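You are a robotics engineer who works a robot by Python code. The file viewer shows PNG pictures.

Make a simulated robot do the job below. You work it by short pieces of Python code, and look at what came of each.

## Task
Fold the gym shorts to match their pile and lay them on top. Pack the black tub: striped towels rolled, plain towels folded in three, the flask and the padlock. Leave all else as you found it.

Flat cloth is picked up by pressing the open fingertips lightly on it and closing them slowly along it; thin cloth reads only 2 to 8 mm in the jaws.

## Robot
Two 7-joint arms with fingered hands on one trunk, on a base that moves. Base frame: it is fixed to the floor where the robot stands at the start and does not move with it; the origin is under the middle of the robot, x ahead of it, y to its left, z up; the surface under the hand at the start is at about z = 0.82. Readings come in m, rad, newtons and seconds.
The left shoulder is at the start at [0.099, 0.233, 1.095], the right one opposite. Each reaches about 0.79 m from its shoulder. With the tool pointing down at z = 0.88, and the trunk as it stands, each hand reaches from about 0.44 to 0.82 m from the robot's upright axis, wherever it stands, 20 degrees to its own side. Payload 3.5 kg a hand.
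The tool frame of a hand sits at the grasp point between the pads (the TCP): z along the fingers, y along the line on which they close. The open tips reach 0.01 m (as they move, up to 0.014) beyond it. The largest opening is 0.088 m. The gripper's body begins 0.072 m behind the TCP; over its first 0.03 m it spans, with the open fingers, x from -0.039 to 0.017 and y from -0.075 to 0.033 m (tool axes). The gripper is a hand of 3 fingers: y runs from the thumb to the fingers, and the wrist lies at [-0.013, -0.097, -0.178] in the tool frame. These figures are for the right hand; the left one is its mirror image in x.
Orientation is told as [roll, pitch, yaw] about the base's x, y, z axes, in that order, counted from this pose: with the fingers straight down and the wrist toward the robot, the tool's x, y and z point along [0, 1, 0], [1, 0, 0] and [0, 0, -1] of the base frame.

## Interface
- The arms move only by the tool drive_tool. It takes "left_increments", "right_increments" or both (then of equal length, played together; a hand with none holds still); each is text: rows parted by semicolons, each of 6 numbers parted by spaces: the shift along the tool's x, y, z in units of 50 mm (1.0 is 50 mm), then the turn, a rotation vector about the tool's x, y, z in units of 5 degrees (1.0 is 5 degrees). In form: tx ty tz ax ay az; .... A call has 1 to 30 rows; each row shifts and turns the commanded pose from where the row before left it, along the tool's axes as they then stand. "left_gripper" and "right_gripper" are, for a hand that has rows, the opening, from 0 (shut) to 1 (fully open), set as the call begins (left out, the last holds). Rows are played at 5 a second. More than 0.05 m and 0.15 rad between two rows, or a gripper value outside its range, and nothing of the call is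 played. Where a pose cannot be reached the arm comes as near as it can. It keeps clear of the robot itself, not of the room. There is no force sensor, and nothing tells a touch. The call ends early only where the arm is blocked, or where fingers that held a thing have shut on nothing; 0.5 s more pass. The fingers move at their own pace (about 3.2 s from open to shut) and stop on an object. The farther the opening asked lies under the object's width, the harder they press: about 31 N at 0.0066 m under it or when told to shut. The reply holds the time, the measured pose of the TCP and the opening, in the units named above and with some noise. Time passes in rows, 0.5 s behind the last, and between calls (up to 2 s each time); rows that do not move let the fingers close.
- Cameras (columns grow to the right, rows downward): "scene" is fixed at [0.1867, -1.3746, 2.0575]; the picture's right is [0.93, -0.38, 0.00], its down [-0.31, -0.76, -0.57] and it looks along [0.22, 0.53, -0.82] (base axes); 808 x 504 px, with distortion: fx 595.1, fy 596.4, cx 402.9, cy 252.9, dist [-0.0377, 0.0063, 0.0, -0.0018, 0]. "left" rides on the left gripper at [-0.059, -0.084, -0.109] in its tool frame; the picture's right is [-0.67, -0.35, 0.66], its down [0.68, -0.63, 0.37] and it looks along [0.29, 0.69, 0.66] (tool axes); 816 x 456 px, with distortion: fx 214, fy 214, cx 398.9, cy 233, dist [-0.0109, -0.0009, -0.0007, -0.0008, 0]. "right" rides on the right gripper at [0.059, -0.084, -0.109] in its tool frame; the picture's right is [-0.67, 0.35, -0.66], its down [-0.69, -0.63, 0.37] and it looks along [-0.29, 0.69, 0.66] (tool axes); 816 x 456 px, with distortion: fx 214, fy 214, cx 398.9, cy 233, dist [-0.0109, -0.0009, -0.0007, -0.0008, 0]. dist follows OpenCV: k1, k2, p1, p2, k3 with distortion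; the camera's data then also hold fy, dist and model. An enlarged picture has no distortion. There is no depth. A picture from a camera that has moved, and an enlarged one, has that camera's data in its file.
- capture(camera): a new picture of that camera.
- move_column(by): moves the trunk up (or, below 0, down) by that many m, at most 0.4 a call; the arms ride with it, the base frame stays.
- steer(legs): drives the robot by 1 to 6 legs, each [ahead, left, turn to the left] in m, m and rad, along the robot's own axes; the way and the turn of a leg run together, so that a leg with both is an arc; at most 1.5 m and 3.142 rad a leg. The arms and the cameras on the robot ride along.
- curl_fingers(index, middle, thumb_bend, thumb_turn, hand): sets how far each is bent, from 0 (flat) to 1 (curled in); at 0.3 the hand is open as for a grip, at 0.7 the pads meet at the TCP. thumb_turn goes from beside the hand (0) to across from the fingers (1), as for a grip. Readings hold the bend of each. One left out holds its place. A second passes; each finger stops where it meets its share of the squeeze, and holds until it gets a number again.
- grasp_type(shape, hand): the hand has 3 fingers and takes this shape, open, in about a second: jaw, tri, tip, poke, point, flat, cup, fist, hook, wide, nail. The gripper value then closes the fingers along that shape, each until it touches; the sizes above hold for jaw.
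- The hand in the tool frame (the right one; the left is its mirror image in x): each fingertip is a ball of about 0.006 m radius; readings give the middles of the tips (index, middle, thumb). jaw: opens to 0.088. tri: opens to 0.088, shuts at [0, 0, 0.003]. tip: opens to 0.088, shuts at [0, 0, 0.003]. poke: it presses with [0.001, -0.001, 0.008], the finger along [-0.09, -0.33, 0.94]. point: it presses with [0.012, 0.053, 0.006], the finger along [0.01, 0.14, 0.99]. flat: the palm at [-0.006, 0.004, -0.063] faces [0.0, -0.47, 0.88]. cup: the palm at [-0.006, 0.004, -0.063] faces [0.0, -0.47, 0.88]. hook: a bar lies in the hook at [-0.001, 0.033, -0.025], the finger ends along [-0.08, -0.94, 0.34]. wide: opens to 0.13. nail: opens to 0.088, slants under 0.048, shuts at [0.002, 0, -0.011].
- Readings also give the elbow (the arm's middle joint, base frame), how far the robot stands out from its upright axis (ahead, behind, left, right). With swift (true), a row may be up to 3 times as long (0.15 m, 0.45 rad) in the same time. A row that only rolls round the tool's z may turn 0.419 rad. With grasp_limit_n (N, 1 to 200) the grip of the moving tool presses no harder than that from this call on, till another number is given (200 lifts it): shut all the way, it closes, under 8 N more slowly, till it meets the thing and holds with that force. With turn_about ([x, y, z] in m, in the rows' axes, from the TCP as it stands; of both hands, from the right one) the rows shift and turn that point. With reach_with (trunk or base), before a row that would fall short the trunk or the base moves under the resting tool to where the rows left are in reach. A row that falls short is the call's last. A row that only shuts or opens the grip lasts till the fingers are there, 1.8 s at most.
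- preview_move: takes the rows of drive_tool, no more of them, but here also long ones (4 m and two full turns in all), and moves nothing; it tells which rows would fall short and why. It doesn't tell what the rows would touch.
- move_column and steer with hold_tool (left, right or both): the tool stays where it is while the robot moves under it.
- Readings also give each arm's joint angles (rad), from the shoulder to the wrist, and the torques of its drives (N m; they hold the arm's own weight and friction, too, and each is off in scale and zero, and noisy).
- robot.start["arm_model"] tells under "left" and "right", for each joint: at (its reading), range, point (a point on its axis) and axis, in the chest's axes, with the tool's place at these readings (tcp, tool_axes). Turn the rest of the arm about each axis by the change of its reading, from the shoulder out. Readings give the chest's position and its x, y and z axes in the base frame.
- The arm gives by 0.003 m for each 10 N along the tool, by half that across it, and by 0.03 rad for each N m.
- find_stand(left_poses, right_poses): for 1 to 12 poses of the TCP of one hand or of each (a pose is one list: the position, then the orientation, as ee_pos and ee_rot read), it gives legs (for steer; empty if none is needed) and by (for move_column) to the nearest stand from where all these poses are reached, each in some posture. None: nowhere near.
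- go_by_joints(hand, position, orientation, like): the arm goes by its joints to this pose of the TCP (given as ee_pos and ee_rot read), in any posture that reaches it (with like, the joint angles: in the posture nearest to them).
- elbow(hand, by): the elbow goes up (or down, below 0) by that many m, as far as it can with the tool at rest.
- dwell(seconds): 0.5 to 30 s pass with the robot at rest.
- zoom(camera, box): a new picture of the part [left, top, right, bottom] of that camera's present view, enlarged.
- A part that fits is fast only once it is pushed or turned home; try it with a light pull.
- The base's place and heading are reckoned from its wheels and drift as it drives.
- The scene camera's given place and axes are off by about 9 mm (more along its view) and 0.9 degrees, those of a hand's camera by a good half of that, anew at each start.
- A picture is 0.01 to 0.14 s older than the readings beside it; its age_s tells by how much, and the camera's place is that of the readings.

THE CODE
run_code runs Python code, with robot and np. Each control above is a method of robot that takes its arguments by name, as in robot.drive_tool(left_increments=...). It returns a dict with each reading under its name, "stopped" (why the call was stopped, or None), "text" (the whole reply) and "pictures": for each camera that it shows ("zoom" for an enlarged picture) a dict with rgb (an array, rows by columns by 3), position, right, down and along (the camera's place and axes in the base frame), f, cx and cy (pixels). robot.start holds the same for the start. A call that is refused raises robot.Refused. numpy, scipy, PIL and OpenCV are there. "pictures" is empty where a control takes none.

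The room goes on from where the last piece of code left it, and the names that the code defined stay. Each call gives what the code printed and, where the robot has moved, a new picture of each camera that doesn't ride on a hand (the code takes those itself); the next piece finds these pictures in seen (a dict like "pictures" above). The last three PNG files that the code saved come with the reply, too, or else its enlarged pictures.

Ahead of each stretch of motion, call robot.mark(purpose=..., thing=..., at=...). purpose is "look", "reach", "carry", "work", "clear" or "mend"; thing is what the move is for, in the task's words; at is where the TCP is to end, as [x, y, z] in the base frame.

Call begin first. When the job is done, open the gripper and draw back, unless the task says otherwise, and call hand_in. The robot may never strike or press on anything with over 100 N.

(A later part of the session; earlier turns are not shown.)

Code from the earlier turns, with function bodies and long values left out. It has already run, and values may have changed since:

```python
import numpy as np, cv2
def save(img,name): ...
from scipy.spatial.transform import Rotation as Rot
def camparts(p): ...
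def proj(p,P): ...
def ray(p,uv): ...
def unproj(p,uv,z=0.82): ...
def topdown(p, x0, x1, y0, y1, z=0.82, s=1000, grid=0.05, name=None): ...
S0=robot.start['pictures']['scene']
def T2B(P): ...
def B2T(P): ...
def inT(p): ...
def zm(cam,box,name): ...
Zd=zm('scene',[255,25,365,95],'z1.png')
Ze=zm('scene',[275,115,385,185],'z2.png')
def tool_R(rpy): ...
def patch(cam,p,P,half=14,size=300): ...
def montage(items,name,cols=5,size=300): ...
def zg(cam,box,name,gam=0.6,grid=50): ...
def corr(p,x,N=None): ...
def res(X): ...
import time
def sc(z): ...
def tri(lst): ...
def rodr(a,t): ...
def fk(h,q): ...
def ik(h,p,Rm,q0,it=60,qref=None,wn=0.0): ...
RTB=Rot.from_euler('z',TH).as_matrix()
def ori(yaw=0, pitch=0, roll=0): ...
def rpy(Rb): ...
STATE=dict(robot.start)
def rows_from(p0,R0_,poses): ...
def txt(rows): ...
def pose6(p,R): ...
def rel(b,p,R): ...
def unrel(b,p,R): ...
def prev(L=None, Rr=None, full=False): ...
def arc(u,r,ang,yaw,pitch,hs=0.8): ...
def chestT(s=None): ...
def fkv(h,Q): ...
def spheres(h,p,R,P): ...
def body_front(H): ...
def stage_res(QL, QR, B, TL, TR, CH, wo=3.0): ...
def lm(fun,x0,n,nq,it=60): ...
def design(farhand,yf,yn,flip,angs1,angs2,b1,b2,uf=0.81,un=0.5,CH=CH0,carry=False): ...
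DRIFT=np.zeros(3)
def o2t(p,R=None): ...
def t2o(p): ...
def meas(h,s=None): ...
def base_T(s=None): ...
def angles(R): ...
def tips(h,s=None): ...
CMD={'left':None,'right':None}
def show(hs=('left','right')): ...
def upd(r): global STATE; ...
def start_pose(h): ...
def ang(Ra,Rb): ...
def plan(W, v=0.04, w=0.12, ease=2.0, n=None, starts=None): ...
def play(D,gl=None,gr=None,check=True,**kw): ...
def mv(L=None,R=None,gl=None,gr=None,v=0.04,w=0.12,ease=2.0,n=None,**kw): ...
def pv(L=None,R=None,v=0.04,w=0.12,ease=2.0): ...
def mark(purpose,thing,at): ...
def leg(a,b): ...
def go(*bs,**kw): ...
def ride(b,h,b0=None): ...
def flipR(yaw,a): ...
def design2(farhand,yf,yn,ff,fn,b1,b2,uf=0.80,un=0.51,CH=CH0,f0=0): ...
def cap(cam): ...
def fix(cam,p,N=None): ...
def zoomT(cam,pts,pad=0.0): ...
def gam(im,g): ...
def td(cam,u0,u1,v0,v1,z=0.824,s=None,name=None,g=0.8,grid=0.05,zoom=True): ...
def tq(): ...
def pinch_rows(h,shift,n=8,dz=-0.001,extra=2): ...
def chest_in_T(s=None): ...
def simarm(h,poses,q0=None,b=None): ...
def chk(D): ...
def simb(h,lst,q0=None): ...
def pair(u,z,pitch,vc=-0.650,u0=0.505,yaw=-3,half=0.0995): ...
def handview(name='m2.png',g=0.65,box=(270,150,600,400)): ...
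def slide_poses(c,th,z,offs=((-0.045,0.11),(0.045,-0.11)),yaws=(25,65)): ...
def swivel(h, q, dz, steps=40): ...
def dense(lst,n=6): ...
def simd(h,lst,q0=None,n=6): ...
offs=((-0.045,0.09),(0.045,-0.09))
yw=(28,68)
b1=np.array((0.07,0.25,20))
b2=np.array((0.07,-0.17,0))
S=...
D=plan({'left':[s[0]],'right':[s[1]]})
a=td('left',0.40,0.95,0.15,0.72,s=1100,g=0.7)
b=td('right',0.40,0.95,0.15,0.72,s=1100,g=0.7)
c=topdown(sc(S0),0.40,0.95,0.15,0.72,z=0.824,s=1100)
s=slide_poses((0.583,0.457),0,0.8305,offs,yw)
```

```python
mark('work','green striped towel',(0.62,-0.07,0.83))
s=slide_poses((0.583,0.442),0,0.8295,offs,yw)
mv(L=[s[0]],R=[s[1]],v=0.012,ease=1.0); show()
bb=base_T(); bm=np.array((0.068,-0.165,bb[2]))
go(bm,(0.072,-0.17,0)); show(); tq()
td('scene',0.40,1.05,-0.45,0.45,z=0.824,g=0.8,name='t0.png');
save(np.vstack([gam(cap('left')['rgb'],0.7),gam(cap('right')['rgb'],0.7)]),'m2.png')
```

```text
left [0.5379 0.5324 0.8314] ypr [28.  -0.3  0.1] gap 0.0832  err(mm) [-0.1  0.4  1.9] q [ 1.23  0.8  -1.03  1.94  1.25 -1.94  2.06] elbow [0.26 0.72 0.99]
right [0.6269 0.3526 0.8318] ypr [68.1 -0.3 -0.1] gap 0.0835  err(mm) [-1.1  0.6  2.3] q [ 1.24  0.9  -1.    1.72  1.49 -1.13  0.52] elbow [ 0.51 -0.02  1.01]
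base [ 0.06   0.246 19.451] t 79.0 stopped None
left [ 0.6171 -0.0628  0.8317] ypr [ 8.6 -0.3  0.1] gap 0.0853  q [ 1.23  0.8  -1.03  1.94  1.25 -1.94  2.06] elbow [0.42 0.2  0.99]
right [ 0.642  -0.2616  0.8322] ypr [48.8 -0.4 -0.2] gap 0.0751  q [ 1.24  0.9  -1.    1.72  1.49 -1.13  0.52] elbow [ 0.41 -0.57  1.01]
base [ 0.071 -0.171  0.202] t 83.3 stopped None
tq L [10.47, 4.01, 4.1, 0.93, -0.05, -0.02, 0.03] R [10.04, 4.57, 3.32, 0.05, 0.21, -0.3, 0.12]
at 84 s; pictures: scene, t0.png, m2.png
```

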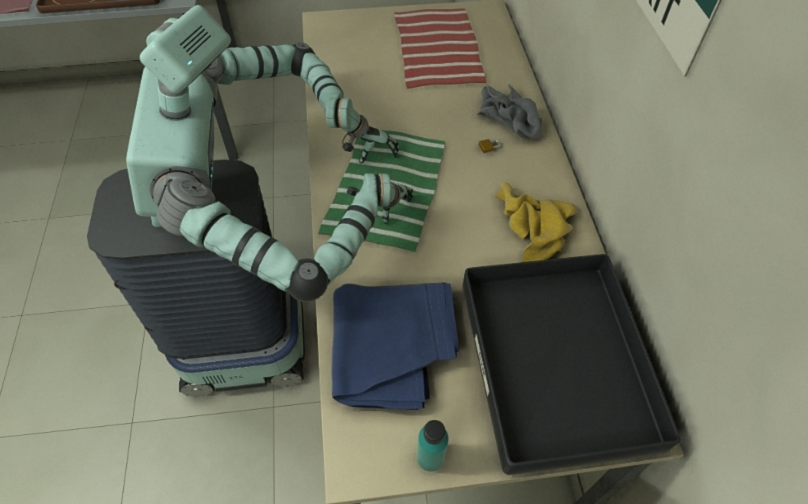

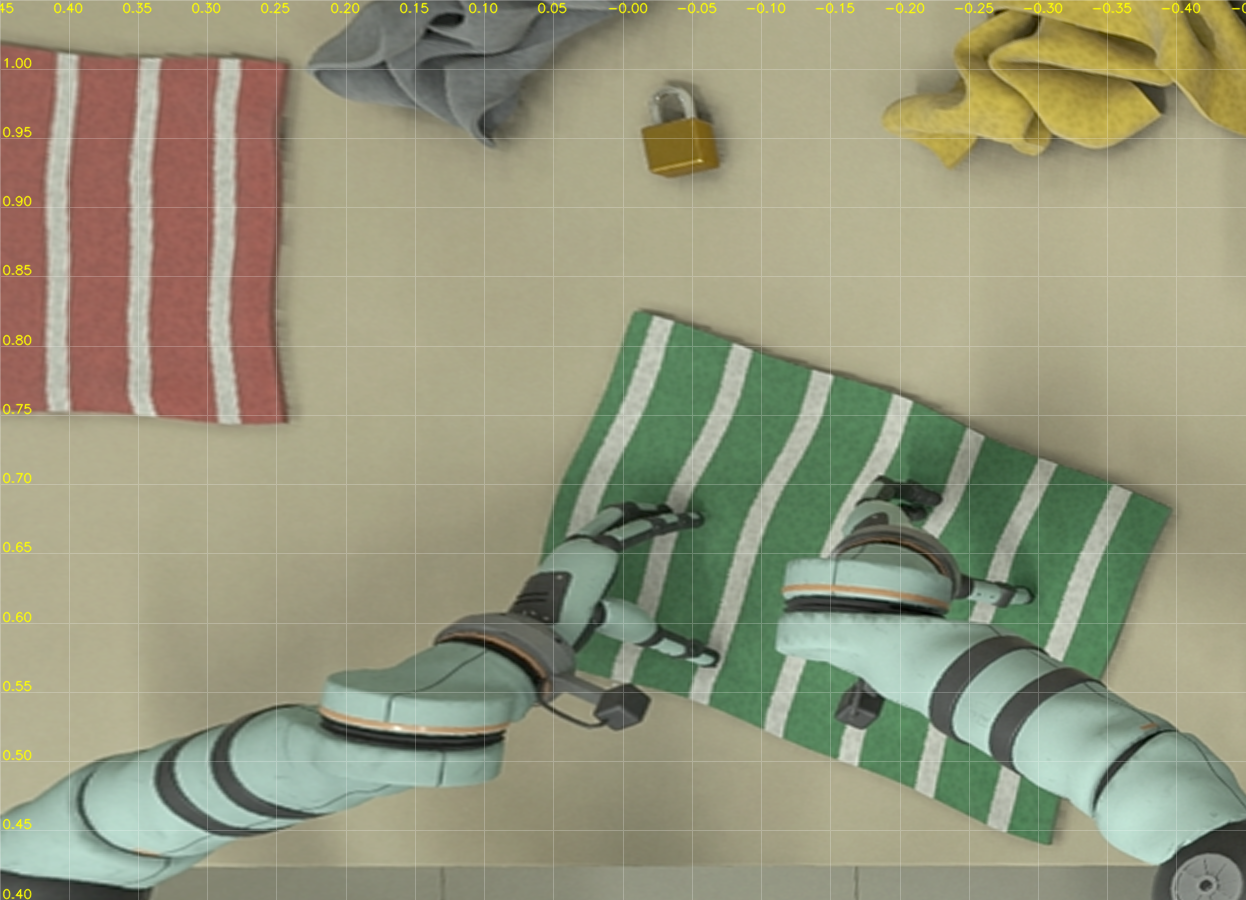

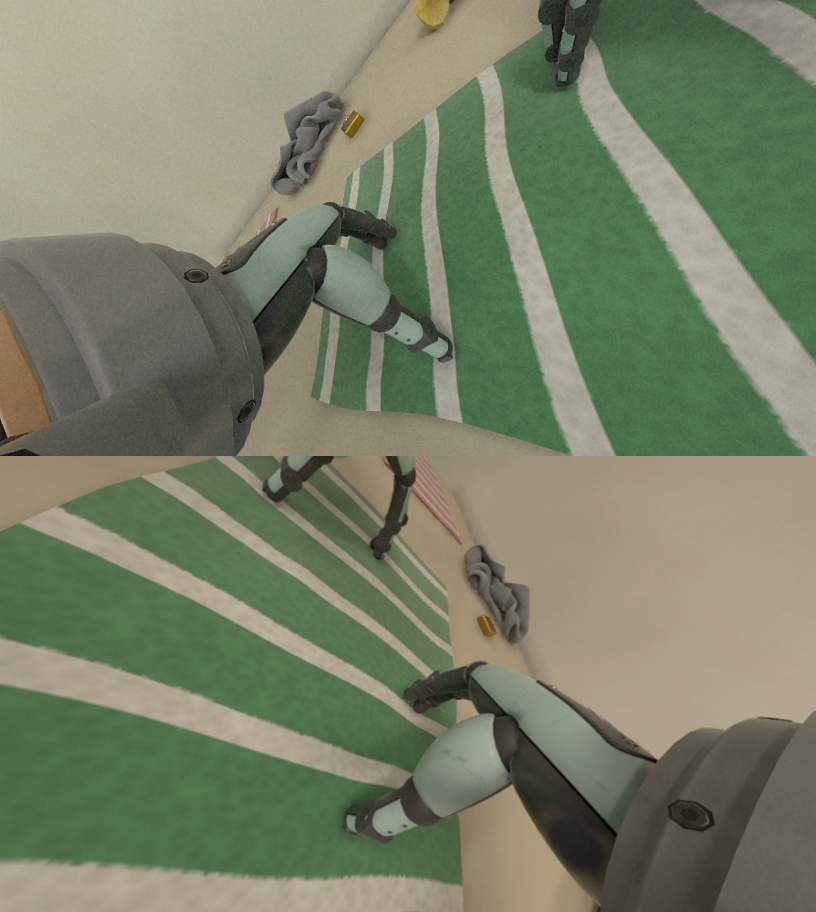

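```python
def rigid(h,c0,c1,th,z):
    p,R=meas(h); Rz=Rot.from_euler('z',th,degrees=True).as_matrix()
    q=Rz@(p-[c0[0],c0[1],0])+[c1[0],c1[1],0]; q[2]=z; return q,ori(angles(R)[0]+th)
c0=np.array((0.634,-0.158)); c1=np.array((0.681,-0.170))
W={h:[rigid(h,c0,c0+(c1-c0)*f,-69.6*t,0.8297) for t,f in ((0.2,0.25),(0.4,0.5),(0.6,0.65),(0.8,0.8),(1,1))] for h in ('left','right')}
D=plan(W,v=0.02,w=0.10); chk(D)
mark('work','green striped towel',W['left'][-1][0])
play(D); show()
td('scene',0.40,1.05,-0.45,0.15,z=0.824,g=0.8,name='t0.png');
```

```text
left n 15 ikerr 0.000 low elbow [0.42 0.2  0.99] low wrist [ 0.72 -0.03  1.01] low cam [ 0.57 -0.11  0.94] end q [ 1.47  0.4  -0.82  0.67  1.82 -1.25 -0.35] end elbow [0.46 0.08 1.02]
right n 15 ikerr 0.000 low elbow [ 0.44 -0.52  1.  ] low wrist [ 0.49 -0.19  1.01] low cam [ 0.52 -0.26  0.94] end q [ 1.4   0.59 -1.2   1.87  1.47 -2.25  2.62] end elbow [ 0.45 -0.48  1.  ]
every row is in reach
left [ 0.7656 -0.1203  0.8312] ypr [-61.   -0.4   0.1] gap 0.0818  err(mm) [1.3 0.7 1.5] q [ 1.45  0.42 -0.8   0.72  1.8  -1.26 -0.32] elbow [0.46 0.08 1.01]
right [ 0.5873 -0.2135  0.8317] ypr [-20.9  -0.5  -0.2] gap 0.0754  err(mm) [0.6 0.1 2. ] q [ 1.41  0.59 -1.21  1.88  1.5  -2.28  2.65] elbow [ 0.45 -0.48  1.01]
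base [ 0.071 -0.171  0.202] t 89.6 stopped None
at 90 s; pictures: scene, t0.png
```

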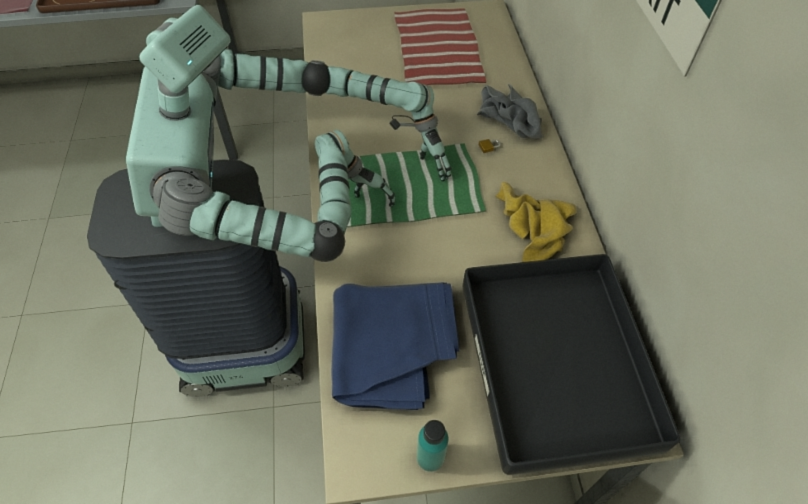

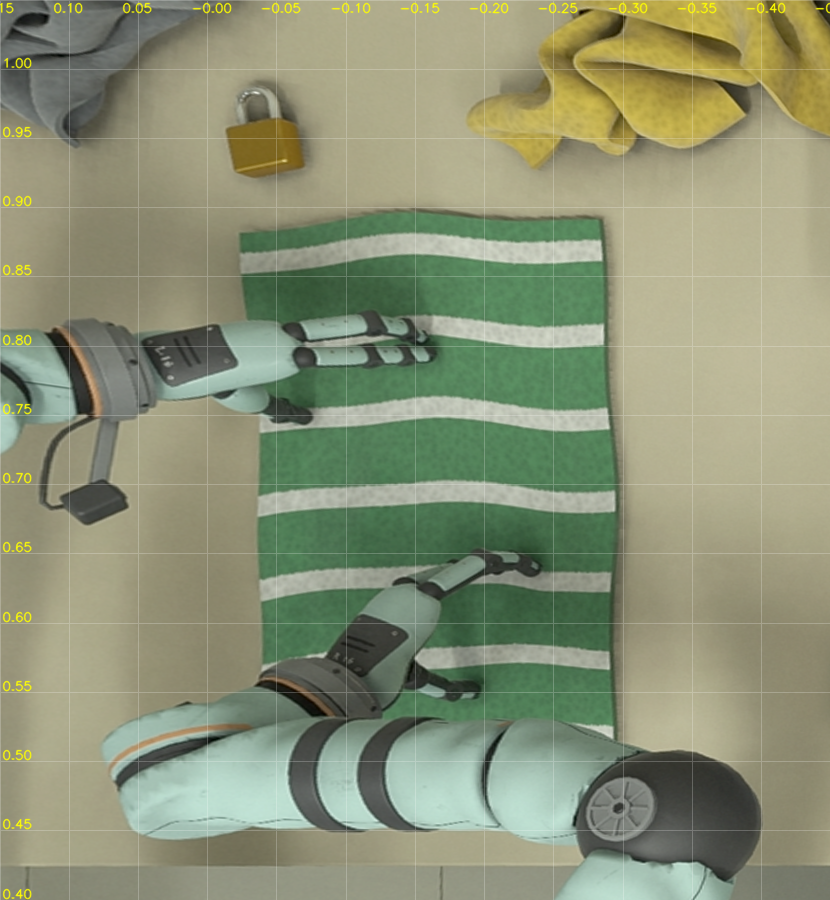

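```python
import shutil, os, sys
print([ (t,shutil.which(t)) for t in ('gcc','cc','clang','g++','tcc')], os.cpu_count(), sys.version)
try:
    import numba; print('numba')
except Exception as e: print(e)
a=td('left',0.40,0.95,-0.35,0.05,s=1300,g=0.7); b=td('right',0.40,0.95,-0.35,0.05,s=1300,g=0.7)
save(np.hstack([a,b]),'m.png')
zg('scene',[420,195,500,235],'z1.png',gam=0.8,grid=0);
```

```text
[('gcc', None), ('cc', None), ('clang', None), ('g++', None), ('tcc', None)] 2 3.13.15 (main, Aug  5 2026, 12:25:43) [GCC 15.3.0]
No module named 'numba'
at 92 s; pictures: m.png, z1.png
```

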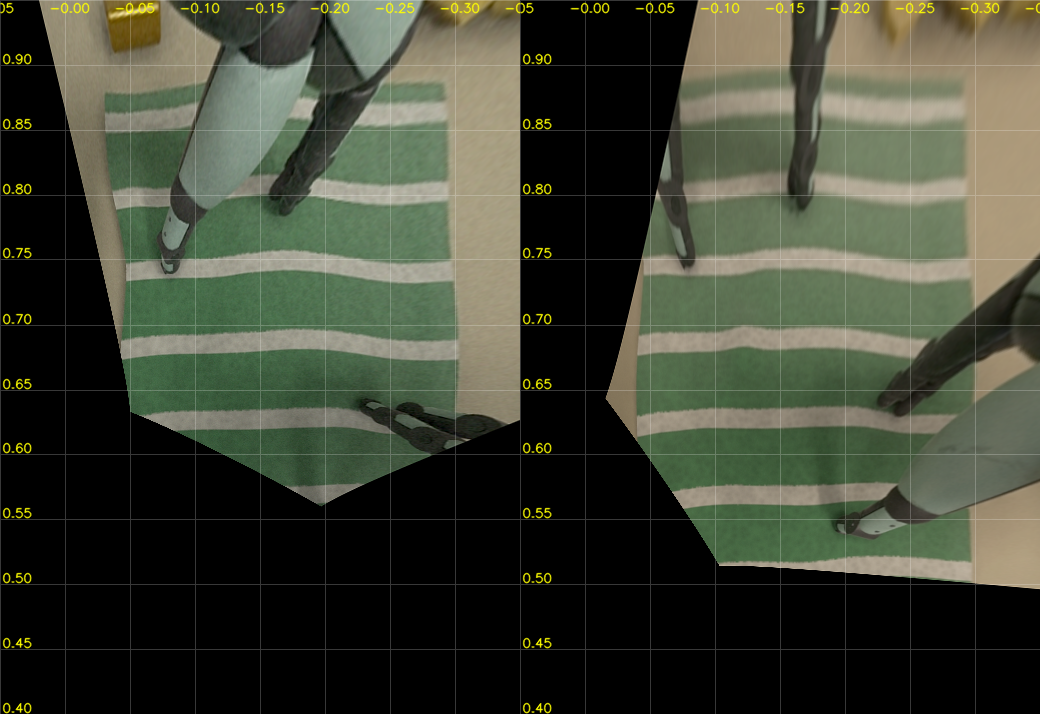

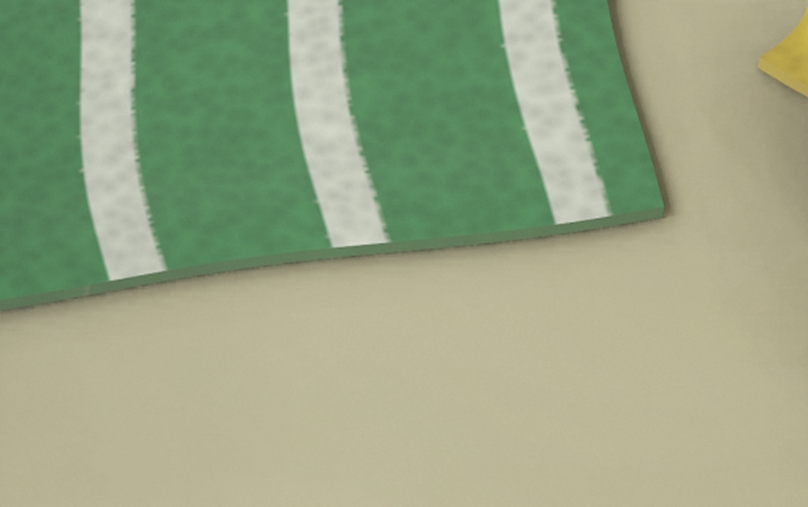

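```python
def on_plane(p,uv,P0,R,x):
    c,D=ray(p,uv); n=R[:,0]; t=((P0+n*x-c)@n)/(D@n); Q=c+D*t[:,None]; return ((Q-P0)@R)[:,1:]
Zq=fix('scene',robot.zoom(camera='scene',box=[330,180,450,270])['pictures']['zoom'])
print('shut finger',on_plane(Zq,[(497,265),(478,337),(447,362),(428,356)],np.array([0.637,-0.366,0.8335]),ori(0),-0.013))
print('shut thumb',on_plane(Zq,[(350,298),(366,338),(368,360)],np.array([0.637,-0.366,0.8335]),ori(0),-0.002))
P0=B2T(robot.start['right_ee_pos']); R_=RTB.T@tool_R(robot.start['right_ee_rot'])
print('open finger',on_plane(sc(Ze),[(470,192),(560,258),(566,310),(551,334)],P0,R_,-0.013))
print('open thumb',on_plane(sc(Ze),[(280,250),(272,290),(266,355),(253,394)],P0,R_,-0.002))
P0=B2T(robot.start['left_ee_pos']); R_=RTB.T@tool_R(robot.start['left_ee_rot'])
print('open L index',on_plane(sc(Zd),[(444,215),(484,292),(507,328),(518,343)],P0,R_,-0.009))
print('open L thumb',on_plane(sc(Zd),[(312,215),(294,302),(283,362),(272,392)],P0,R_,-0.002))
Zq=fix('scene',robot.zoom(camera='scene',box=[315,330,415,415])['pictures']['zoom'])
print('0.03 finger',on_plane(Zq,[(340,140),(395,205),(375,238),(343,240)],np.array([0.4935,-0.7586,0.9657]),ori(-3.1,-5.2),-0.013))
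print('0.03 thumb',on_plane(Zq,[(160,195),(183,220),(214,224)],np.array([0.4935,-0.7586,0.9657]),ori(-3.1,-5.2),-0.002))
```

```text
shut finger [[ 0.0251 -0.0746]
 [ 0.0172 -0.0234]
 [ 0.0032 -0.0068]
 [-0.0054 -0.0127]]
shut thumb [[-0.0388 -0.0466]
 [-0.0322 -0.0159]
 [-0.0316  0.0009]]
open finger [[ 0.0268 -0.0742]
 [ 0.0544 -0.0351]
 [ 0.055  -0.0111]
 [ 0.0492 -0.0021]]
open thumb [[-0.0338 -0.0608]
 [-0.0383 -0.0448]
 [-0.0436 -0.0172]
 [-0.0499 -0.0015]]
open L index [[ 0.0262 -0.0665]
 [ 0.0382 -0.028 ]
 [ 0.0456 -0.0089]
 [ 0.0494 -0.0007]]
open L thumb [[-0.0229 -0.0747]
 [-0.0351 -0.0385]
 [-0.0432 -0.0127]
 [-0.0494 -0.0002]]
0.03 finger [[ 0.0256 -0.0813]
 [ 0.036  -0.0303]
 [ 0.0261 -0.0067]
 [ 0.0156 -0.0076]]
0.03 thumb [[-0.0409 -0.0323]
 [-0.0371 -0.0118]
 [-0.0277 -0.0064]]
at 94 s; pictures: 273_zoom.png, 274_zoom.png
```

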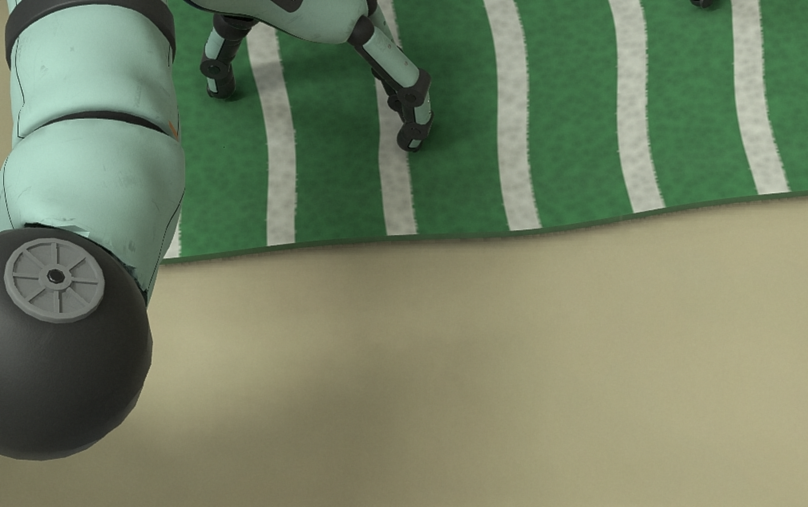

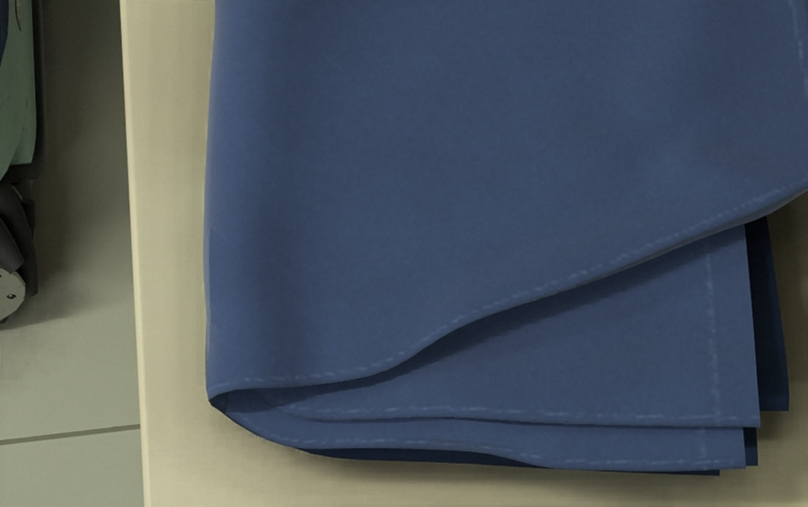

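```python
src=r'''
import numpy as np, cv2
GS=[0,0.03,0.088,0.13]
FING=np.array([[(.026,-.069),(.027,-.024),(.015,-.005),(.006,.003)],[(.026,-.069),(.038,-.027),(.029,-.006),(.021,.003)],[(.026,-.069),(.046,-.031),(.050,-.010),(.050,.002)],[(.026,-.069),(.055,-.037),(.066,-.021),(.073,-.011)]])
THMB=np.array([[(-.022,-.072),(-.028,-.035),(-.018,-.009),(-.006,.003)],[(-.022,-.072),(-.035,-.035),(-.031,-.008),(-.021,.003)],[(-.022,-.072),(-.036,-.041),(-.044,-.015),(-.05,.001)],[(-.022,-.072),(-.045,-.045),(-.06,-.024),(-.072,-.012)]])
def hand(x,z,pitch,g,g2=None):
    a=np.radians(pitch); Y=np.array([np.cos(a),-np.sin(a)]); Z=np.array([-np.sin(a),-np.cos(a)]); out=[]
    for T,gg in ((FING,g),(THMB,g if g2 is None else g2)):
        P=np.array([[np.interp(gg,GS,T[:,j,k]) for k in range(2)] for j in range(4)])
        out.append(np.array([x,z])+P[:,:1]*Y+P[:,1:]*Z)
    A=np.r_[out[0][:-1],out[1][:-1]]; B=np.r_[out[0][1:],out[1][1:]]
    return A,B,np.array([.008,.007,.006,.011,.007,.006])
class Sim:
    def __init__(s,c=0.018,N=29,L=0.42,t=0.005,x0=0.0,mut=0.5,muc=0.9,muf=1.1,ky=60.,hard=0.5):
        s.N=N; s.l=L/(N-1); s.t=t; s.w=3.4; s.kb=s.w*c**3/s.l; s.m=np.full(N,0.35*s.l); s.m[[0,-1]]*=.5
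        s.X=np.c_[x0+np.arange(N)*s.l,np.full(N,t/2)]; s.V=np.zeros((N,2)); s.th0=np.zeros(N-2)
        s.mu=(mut,muc,muf); s.kc=1500.; s.ks=1e4; s.H=None; s.ky=ky; s.hard=hard
        I,J=np.meshgrid(np.arange(N),np.arange(N-1),indexing='ij'); k=(J<I-2)|(J>I+1); s.I=I[k]; s.J=J[k]
        s.fr=None
    def ang(s,X):
        E=np.diff(X,axis=0); return np.arctan2(E[:-1,0]*E[1:,1]-E[:-1,1]*E[1:,0],(E[:-1]*E[1:]).sum(1)),E
    def contacts(s,X,H):
        N=s.N; Ws=[];ns=[];ds=[];mus=[];hi=[]
        k=np.where(X[:,1]<s.t/2)[0]; W=np.zeros((len(k),N)); W[np.arange(len(k)),k]=1
        Ws.append(W); ns.append(np.tile([0,1.],(len(k),1))); ds.append(s.t/2-X[k,1]); mus.append(np.full(len(k),s.mu[0])); hi.append(np.tile([-1,0.],(len(k),1)))
        A=X[s.J]; E=X[s.J+1]-A; R=X[s.I]-A; b=np.clip((R*E).sum(1)/(E*E).sum(1),0,1); D=R-E*b[:,None]; d=np.hypot(D[:,0],D[:,1]); k=np.where(d<s.t)[0]
        W=np.zeros((len(k),N)); r=np.arange(len(k)); W[r,s.I[k]]=1; W[r,s.J[k]]-=1-b[k]; W[r,s.J[k]+1]-=b[k]
        Ws.append(W); ns.append(D[k]/d[k,None]); ds.append(s.t-d[k]); mus.append(np.full(len(k),s.mu[1])); hi.append(np.tile([-1,0.],(len(k),1)))
        if H is not None:
            A,B,rad=H; E=B-A; S=s.SW@X
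            R=S[:,None]-A[None]; b=np.clip((R*E).sum(2)/(E*E).sum(1),0,1); D=R-E*b[:,:,None]; d=np.hypot(D[...,0],D[...,1]); i,j=np.where(d<rad+s.t/2)
            Ws.append(s.SW[i]); ns.append(D[i,j]/d[i,j,None]); ds.append((rad[j]+s.t/2-d[i,j])); mus.append(np.full(len(i),s.mu[2])); hi.append(np.c_[j,b[i,j]])
        return np.vstack(Ws),np.vstack(ns),np.concatenate(ds),np.concatenate(mus),np.vstack(hi)
    def step(s,H,dt=0.02,iters=14):
        N=s.N
        if not hasattr(s,'SW'):
            q=np.linspace(0,N-1,4*(N-1)+1); s.SW=np.maximum(0,1-abs(q[:,None]-np.arange(N)))
        X0=s.X.copy(); Xt=X0+0.9*s.V*dt+[0,-9.8*dt*dt]; md=(s.m/dt**2)[:,None]
        W,n,d,mu,hi=s.contacts(X0,s.H); T=np.c_[-n[:,1],n[:,0]]; lam=mu*s.kc*d; JT=(W[:,:,None]*T[:,None,:]).reshape(len(W),2*N); off=np.zeros(len(W))
        if H is not None and s.H is not None:
            k=hi[:,0]>=0; j=hi[k,0].astype(int); b=hi[k,1:]; off[k]=(((H[0][j]-s.H[0][j])*(1-b)+(H[1][j]-s.H[1][j])*b)*T[k]).sum(1)
        eps=4e-6
        def en(X):
            th,E=s.ang(X); l=np.hypot(E[:,0],E[:,1]); C=s.contacts(X,H); u=JT@(X-X0).ravel()-off
            return .5*(md*(X-Xt)**2).sum()+.5*s.ks*((l-s.l)**2).sum()+.5*s.kb*((th-s.th0)**2).sum()+.5*s.kc*(C[2]**2).sum()+(lam*np.sqrt(u*u+eps*eps)).sum(),th,E,l,C,u
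        X=X0+np.clip(0.8*s.V*dt,-.002,.002); cur=en(X); r1=np.arange(N-1); r2=np.arange(N-2)
        for it in range(iters):
            e,th,E,l,C,u=cur; t=E/l[:,None]; p=np.c_[-t[:,1],t[:,0]]/l[:,None]
            Js=np.zeros((N-1,N,2)); Js[r1,r1]=-t; Js[r1,r1+1]=t; Js=Js.reshape(N-1,-1)
            Ja=np.zeros((N-1,N,2)); Ja[r1,r1]=-p; Ja[r1,r1+1]=p; Ja=Ja.reshape(N-1,-1); Jb=Ja[1:]-Ja[:-1]
            Jc=(C[0][:,:,None]*C[1][:,None,:]).reshape(len(C[0]),2*N); wf=lam/np.sqrt(u*u+eps*eps)
            if it==0: wf0=lam/np.sqrt(u*u+1e-8)
            g=(md*(X-Xt)).ravel()+s.ks*Js.T@(l-s.l)+s.kb*Jb.T@(th-s.th0)-s.kc*Jc.T@C[2]+JT.T@(wf*u)
            Hs=np.diag(np.repeat(md,2))+s.ks*Js.T@Js+s.kb*Jb.T@Jb+s.kc*Jc.T@Jc+(JT.T*wf)@JT+(Ja.T*np.maximum(0,s.ks*(l-s.l)*l))@Ja
            dx=-np.linalg.solve(Hs,g).reshape(N,2); mx=abs(dx).max(); a=min(1.0,0.002/mx)
            for ls in range(6):
                new=en(X+a*dx)
                if new[0]<=e: break
                a*=.4
            if a==1.0:
                n2=en(X+2*dx)
                if n2[0]<new[0]: new=n2; a=2.0
            X=X+a*dx; cur=new
            if mx<2e-6 and it>2: break
        s.V=(X-X0)/dt; s.X=X; s.H=H
        th=cur[1]; y=s.ky*s.l; z=th-s.th0*(1+s.hard); s.th0+=np.sign(z)*np.maximum(0,abs(z)-y)/(1+s.hard)
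    def run(s,keys,snaps=None,hf=hand):
        # keys: [(dur, params...)] linear from s.P
        for k in keys:
            P1=np.array(k[1:],float); P0=getattr(s,'P',P1); n=max(1,int(k[0]/0.02))
            for i in range(n): s.step(hf(*(P0+(P1-P0)*(i+1)/n)))
            s.P=P1
            if snaps is not None: snaps.append((s.X.copy(),s.H))
    def turns(s): return -s.ang(s.X)[0].sum()/2/np.pi
def draw(snaps,cols=6,S=1500,w=0.2,h=0.12,t=0.005):
    Wd,Hd=int(w*S),int(h*S); rows=(len(snaps)+cols-1)//cols; M=np.full((rows*Hd,cols*Wd,3),255,np.uint8)
    for k,(X,H) in enumerate(snaps):
        im=np.full((Hd,Wd,3),255,np.uint8); x0=np.floor((X[:,0].min()-0.04)/0.01)*0.01
        f=lambda P:np.round(np.c_[(P[...,0]-x0)*S,Hd-14-P[...,1]*S]).astype(np.int32)
        cv2.line(im,(0,Hd-14),(Wd,Hd-14),(150,120,60),1)
        for g in np.arange(np.ceil(x0/.05)*.05,x0+w,.05): cv2.putText(im,'|%.2f'%g,(int((g-x0)*S),Hd-2),cv2.FONT_HERSHEY_SIMPLEX,.35,(0,0,0),1)
        if H is not None:
            for j,(a,b,r) in enumerate(zip(f(H[0]),f(H[1]),H[2])): cv2.line(im,tuple(map(int,a)),tuple(map(int,b)),(90,90,90) if j<3 else (90,150,200),int(2*r*S),cv2.LINE_AA)
        cv2.polylines(im,[f(X)],False,(40,160,70),int(t*S)-2,cv2.LINE_AA); cv2.circle(im,tuple(map(int,f(X)[0])),3,(255,0,0),-1)
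        cv2.putText(im,str(k),(3,12),cv2.FONT_HERSHEY_SIMPLEX,.45,(200,0,0),1); cv2.rectangle(im,(0,0),(Wd-1,Hd-1),(200,200,200),1)
        M[k//cols*Hd:(k//cols+1)*Hd,k%cols*Wd:(k%cols+1)*Wd]=im
    return M
'''
open('sim2d.py','w').write(src)
import importlib; sys.path.insert(0,os.getcwd()); import sim2d; importlib.reload(sim2d)
t=time.time(); sn=[]
for x_th in (-0.012,0.005):
    s=sim2d.Sim(c=0.018); g=0.045; xc=x_th+g/2+0.006
    s.run([(0.02,xc,0.03,0,g),(0.4,xc,0.012 if x_th>0 else 0.0105,0,g),(0.8,xc+0.008,0.012,0,g-0.016),(0.8,xc+0.018,0.012,0,0.008 if x_th>0 else 0.005),(0.6,xc+0.03,0.05,20,0.008 if x_th>0 else 0.004),(0.8,0.105,0.026,50,0.008 if x_th>0 else 0.004),(0.5,0.115,0.034,50,0.025),(0.6,0.16,0.07,50,0.025)],sn)
print(time.time()-t); save(sim2d.draw(sn[1:8]+sn[9:],cols=7,S=1300),'s.png')
```

```text
1.6166162490844727
at 94 s; pictures: s.png
```

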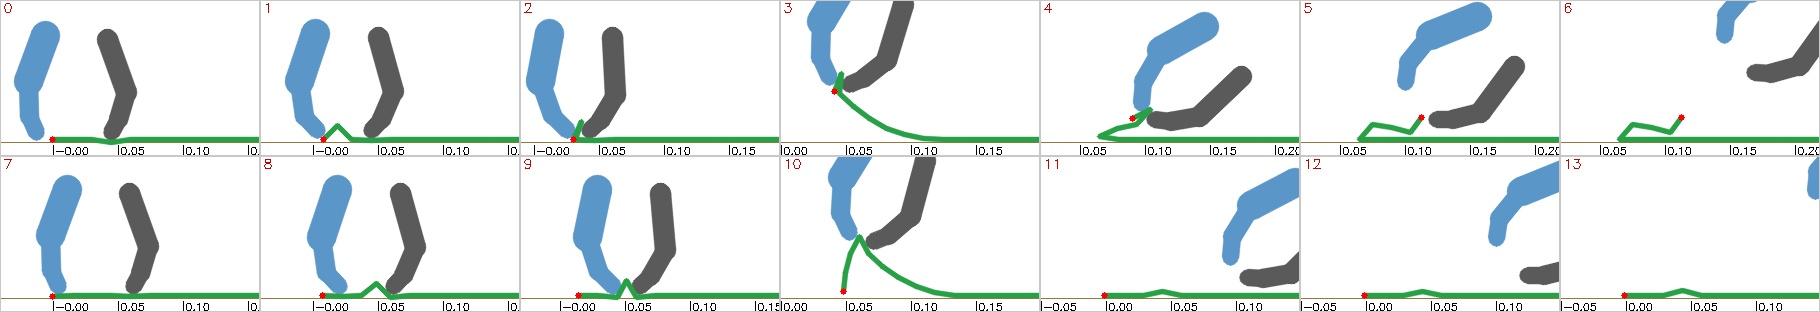

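```python
import copy
def folded(flap=0.06,**kw):
    s=sim2d.Sim(**kw); r=0.011; q=np.arange(s.N)*s.l; a=flap-r
    X=np.zeros((s.N,2))
    for i,v in enumerate(q):
        if v<a: X[i]=(r+a-v,2*r+s.t/2)
        elif v<a+np.pi*r: t=(v-a)/r; X[i]=(r-r*np.sin(t),r+r*np.cos(t)+s.t/2)
        else: X[i]=(r+v-a-np.pi*r,s.t/2)
    s.X=X; s.run([(0.8,0,0.2,0,0.05)]); return s
def geom(s):
    X=s.X; up=X[:,1]>s.t*1.3; k=np.where(up)[0]
    if len(k)==0: return X[:,0].min(),X[:,0].min(),0
    k=np.arange(0,k.max()+1); return X[k,0].min()-s.t/2,X[k,0].max()+s.t/2,X[:,1].max()+s.t/2
sn=[]
for c in (0.013,0.018,0.024):
    for fl in (0.035,0.045,0.055,0.065,0.08):
        s=folded(fl,c=c,ky=100); sn.append((s.X.copy(),None)); 
save(sim2d.draw(sn,cols=5,S=1500,h=0.06),'s.png')
sn=[]
s=folded(0.065,c=0.018,ky=100)
for cyc in range(4):
    x0,x1,h=geom(s); w=x1-x0; xc=(x0+x1)/2; g=min(0.088,w+0.012); G=0.024+0.003*cyc
    s.run([(0.02,xc,0.09,0,g),(0.4,xc,0.0145,0,g)]); sn.append((s.X.copy(),s.H))
    xe=x1-G/2
    s.run([(1.0,xc,0.015,0,G),(0.5,xc+0.012,0.03,28,G),(0.5,xc+0.03,0.03,55,G),(0.5,xc+0.04,0.04,50,G+0.03),(0.6,xc+0.07,0.09,40,G+0.04)],sn)
    print(geom(s),s.turns())
save(sim2d.draw(sn,cols=6,S=1500),'s2.png')
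```

```text
(np.float64(-0.0014831195605317514), np.float64(0.061121934812506884), np.float64(0.02096856897956115)) -0.5007834423590051
(np.float64(-0.0015087060834498693), np.float64(0.06155253097235267), np.float64(0.019959733184369822)) -0.500623772855826
(np.float64(0.0035505254446116584), np.float64(0.06625653350832073), np.float64(0.020856043277546)) -0.5018568335279863
(np.float64(0.022586569488384566), np.float64(0.08519662413351474), np.float64(0.021165726255130836)) -0.5035362139467716
at 94 s; pictures: s.png, s2.png
```

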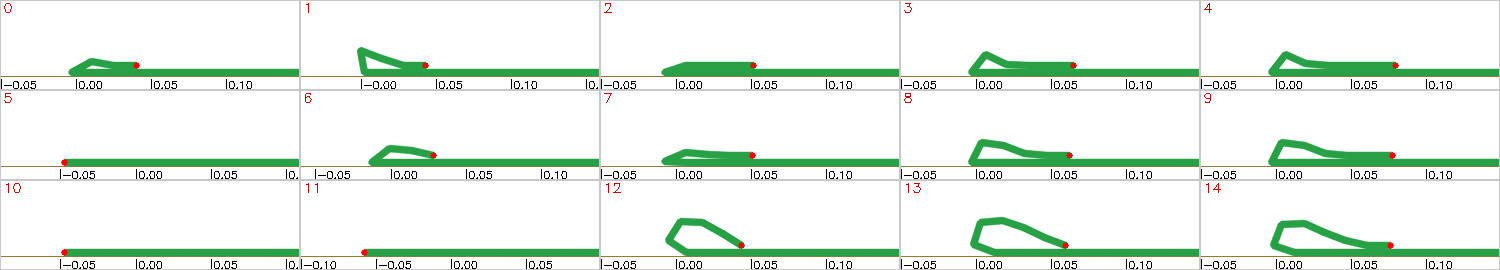

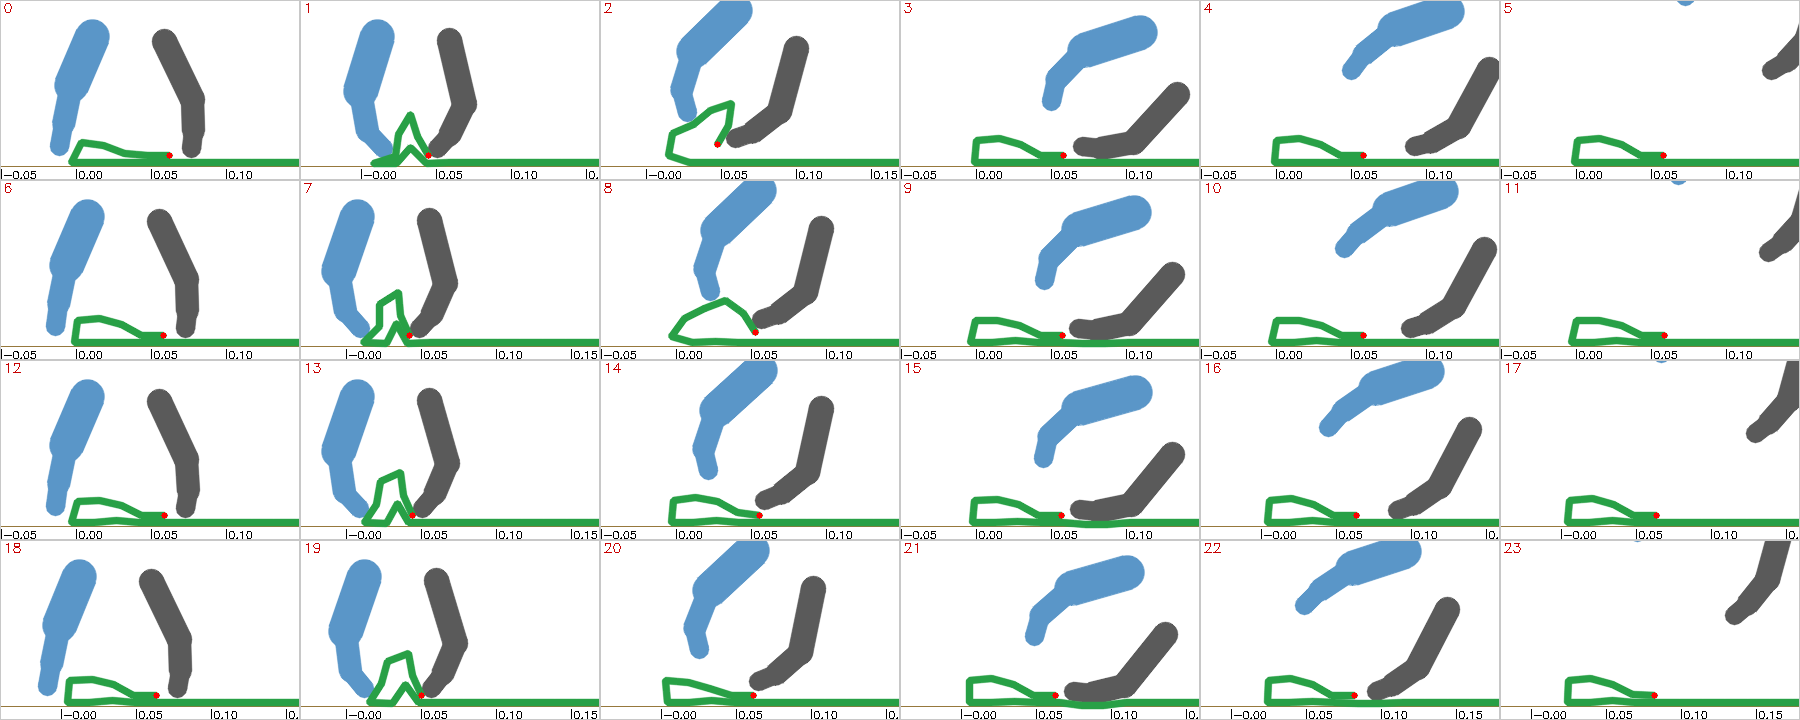

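```python
def turns(s): return s.ang(s.X)[0].sum()/2/np.pi
def squeeze(s):
    W,n,d,mu,hi=s.contacts(s.X,s.H); f=d[(hi[:,0]>=0)&(hi[:,0]<3)].sum(); t=d[hi[:,0]>=3].sum(); return min(f,t)
def runf(s,keys,sn=None,lim=0.003):
    # like run, but a closing hand stops at a set squeeze; keys: dur,x,z,pitch,g (g<0: close)
    for k in keys:
        P1=np.array(k[1:],float); P0=getattr(s,'P',P1).copy(); n=max(1,int(k[0]/0.02)); g=P0[3]
        for i in range(n):
            P=P0+(P1-P0)*(i+1)/n
            if P1[3]<0:
                q=squeeze(s); g=max(0,g-0.00055*np.clip(1-q/lim,-0.5,1)); P[3]=g
            s.step(sim2d.hand(*P))
        s.P=P
        if sn is not None: sn.append((s.X.copy(),s.H))
def flip(s,sn,p0=-35,p1=50,g0=0.045,under=0.006,fw=0.8,hz=0.022):
    x0,x1,h=geom(s); w=x1-x0
    a=np.radians(p0); Y=np.array([np.cos(a),-np.sin(a)]); Z=np.array([-np.sin(a),-np.cos(a)])
    def tcp(th,g): return np.array(th)+Y*(g/2+0.006)-Z*0.003
    A=tcp((x0-0.012,0.0085),g0); B=tcp((x0+under,0.0085),g0); C=tcp((x0+under+0.003,0.0085),0.012)
    s.H=None; s.P=np.array([A[0]-0.02,0.09,p0,g0])
    runf(s,[(0.4,*A,p0,g0)]); runf(s,[(0.4,*B,p0,g0),(1.3,*C,p0,-1)],sn); runf(s,[(0.4,*C,p0,-1)])
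    r=x1-C[0]+0.005
    runf(s,[(0.5,x1-0.45*r,0.012+0.85*r,p0+(p1-p0)*0.35,-1)]); runf(s,[(0.4,x1+0.2*r,0.012+0.95*r,p0+(p1-p0)*0.7,-1),(0.5,x1+fw*r,hz+0.15*r,p1,-1)],sn)
    P=s.P.copy(); g=P[3]+0.02
    runf(s,[(0.7,P[0]+0.008,P[1]+0.008,p1,g),(0.7,P[0]+0.06,P[1]+0.04,p1-5,g)],sn)
sn=[]
s=folded(0.055,c=0.018,ky=100)
for cyc in range(5):
    flip(s,sn); print(np.round(geom(s),3),round(turns(s),2))
save(sim2d.draw(sn,cols=6,S=1500,h=0.105),'s2.png')
```

```text
[0.028 0.078 0.012] 0.5
[0.052 0.102 0.012] 0.5
[0.076 0.126 0.012] 0.5
[0.1   0.15  0.012] 0.5
[0.124 0.174 0.012] 0.5
at 94 s; pictures: s2.png
```

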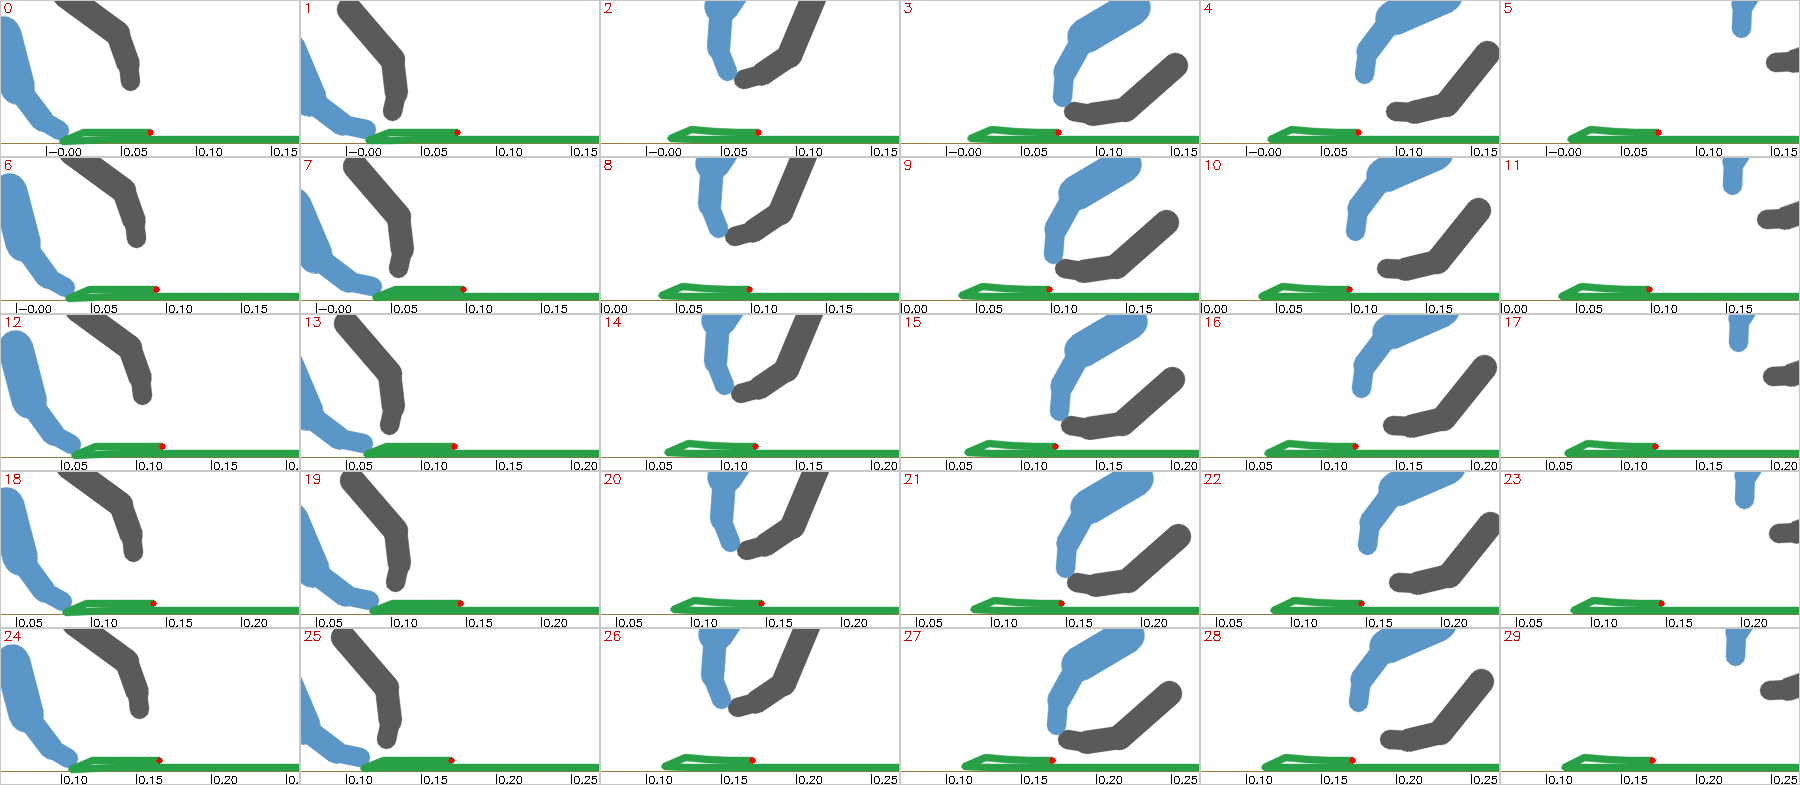

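```python
def flip2(s,sn,p1=52,inset=0.035,fw=0.7,p0=0):
    x0,x1,h=geom(s); w=x1-x0; xf=min(x0+inset,x1-0.008); g0=xf-(x0-0.012)-0.012; xc=(xf+x0-0.012)/2
    nl=max(2,round(turns(s)*2+1)); zf=nl*s.t*0.9+0.006
    p0=-np.degrees(np.arctan2(zf-0.0075,g0+0.012)); zc=(zf+0.0075)/2+0.003
    s.H=None; s.P=np.array([xc,0.09,p0,g0])
    runf(s,[(0.6,xc,zc,p0,g0)],sn); ge=nl*s.t*0.9
    runf(s,[((g0-ge)/0.0275,xf-ge/2-0.006,zf+0.0015,p0*0.5,-1)]); runf(s,[(0.5,*s.P[:3],-1)],sn)
    C=s.P[:2]; r=x1-C[0]+0.008
    runf(s,[(0.5,x1-0.45*r,0.012+0.9*r+nl*0.002,p0+(p1-p0)*0.35,-1)]); runf(s,[(0.4,x1+0.2*r,0.012+0.95*r+nl*0.002,p0+(p1-p0)*0.7,-1),(0.5,x1+fw*r+0.005,0.026+nl*0.003,p1,-1)],sn)
    P=s.P.copy(); g=P[3]+0.022
    runf(s,[(0.8,P[0]+0.008,P[1]+0.008,p1,g),(0.7,P[0]+0.06,P[1]+0.04,p1-5,g)],sn)
for nm,kw,fl in (('s.png',dict(c=0.018,ky=100),0.055),('s2.png',dict(c=0.018,ky=100,N=43),0.06)):
    sn=[]; s=folded(fl,**kw)
    for cyc in range(5):
        flip2(s,sn); print(np.round(geom(s),3),round(turns(s),2))
    save(sim2d.draw(sn,cols=6,S=1500,h=0.105),nm)
```

```text
[0.048 0.111 0.026] 1.01
[0.053 0.109 0.03 ] 1.0
[0.068 0.127 0.027] 1.0
[0.079 0.139 0.027] 1.0
[0.092 0.153 0.027] 1.0
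[0.06  0.127 0.024] 1.0
[0.058 0.129 0.027] 1.0
[0.07  0.145 0.026] 1.0
[0.081 0.163 0.025] 1.0
[0.163 0.25  0.029] 1.57
at 94 s; pictures: s.png, s2.png
```

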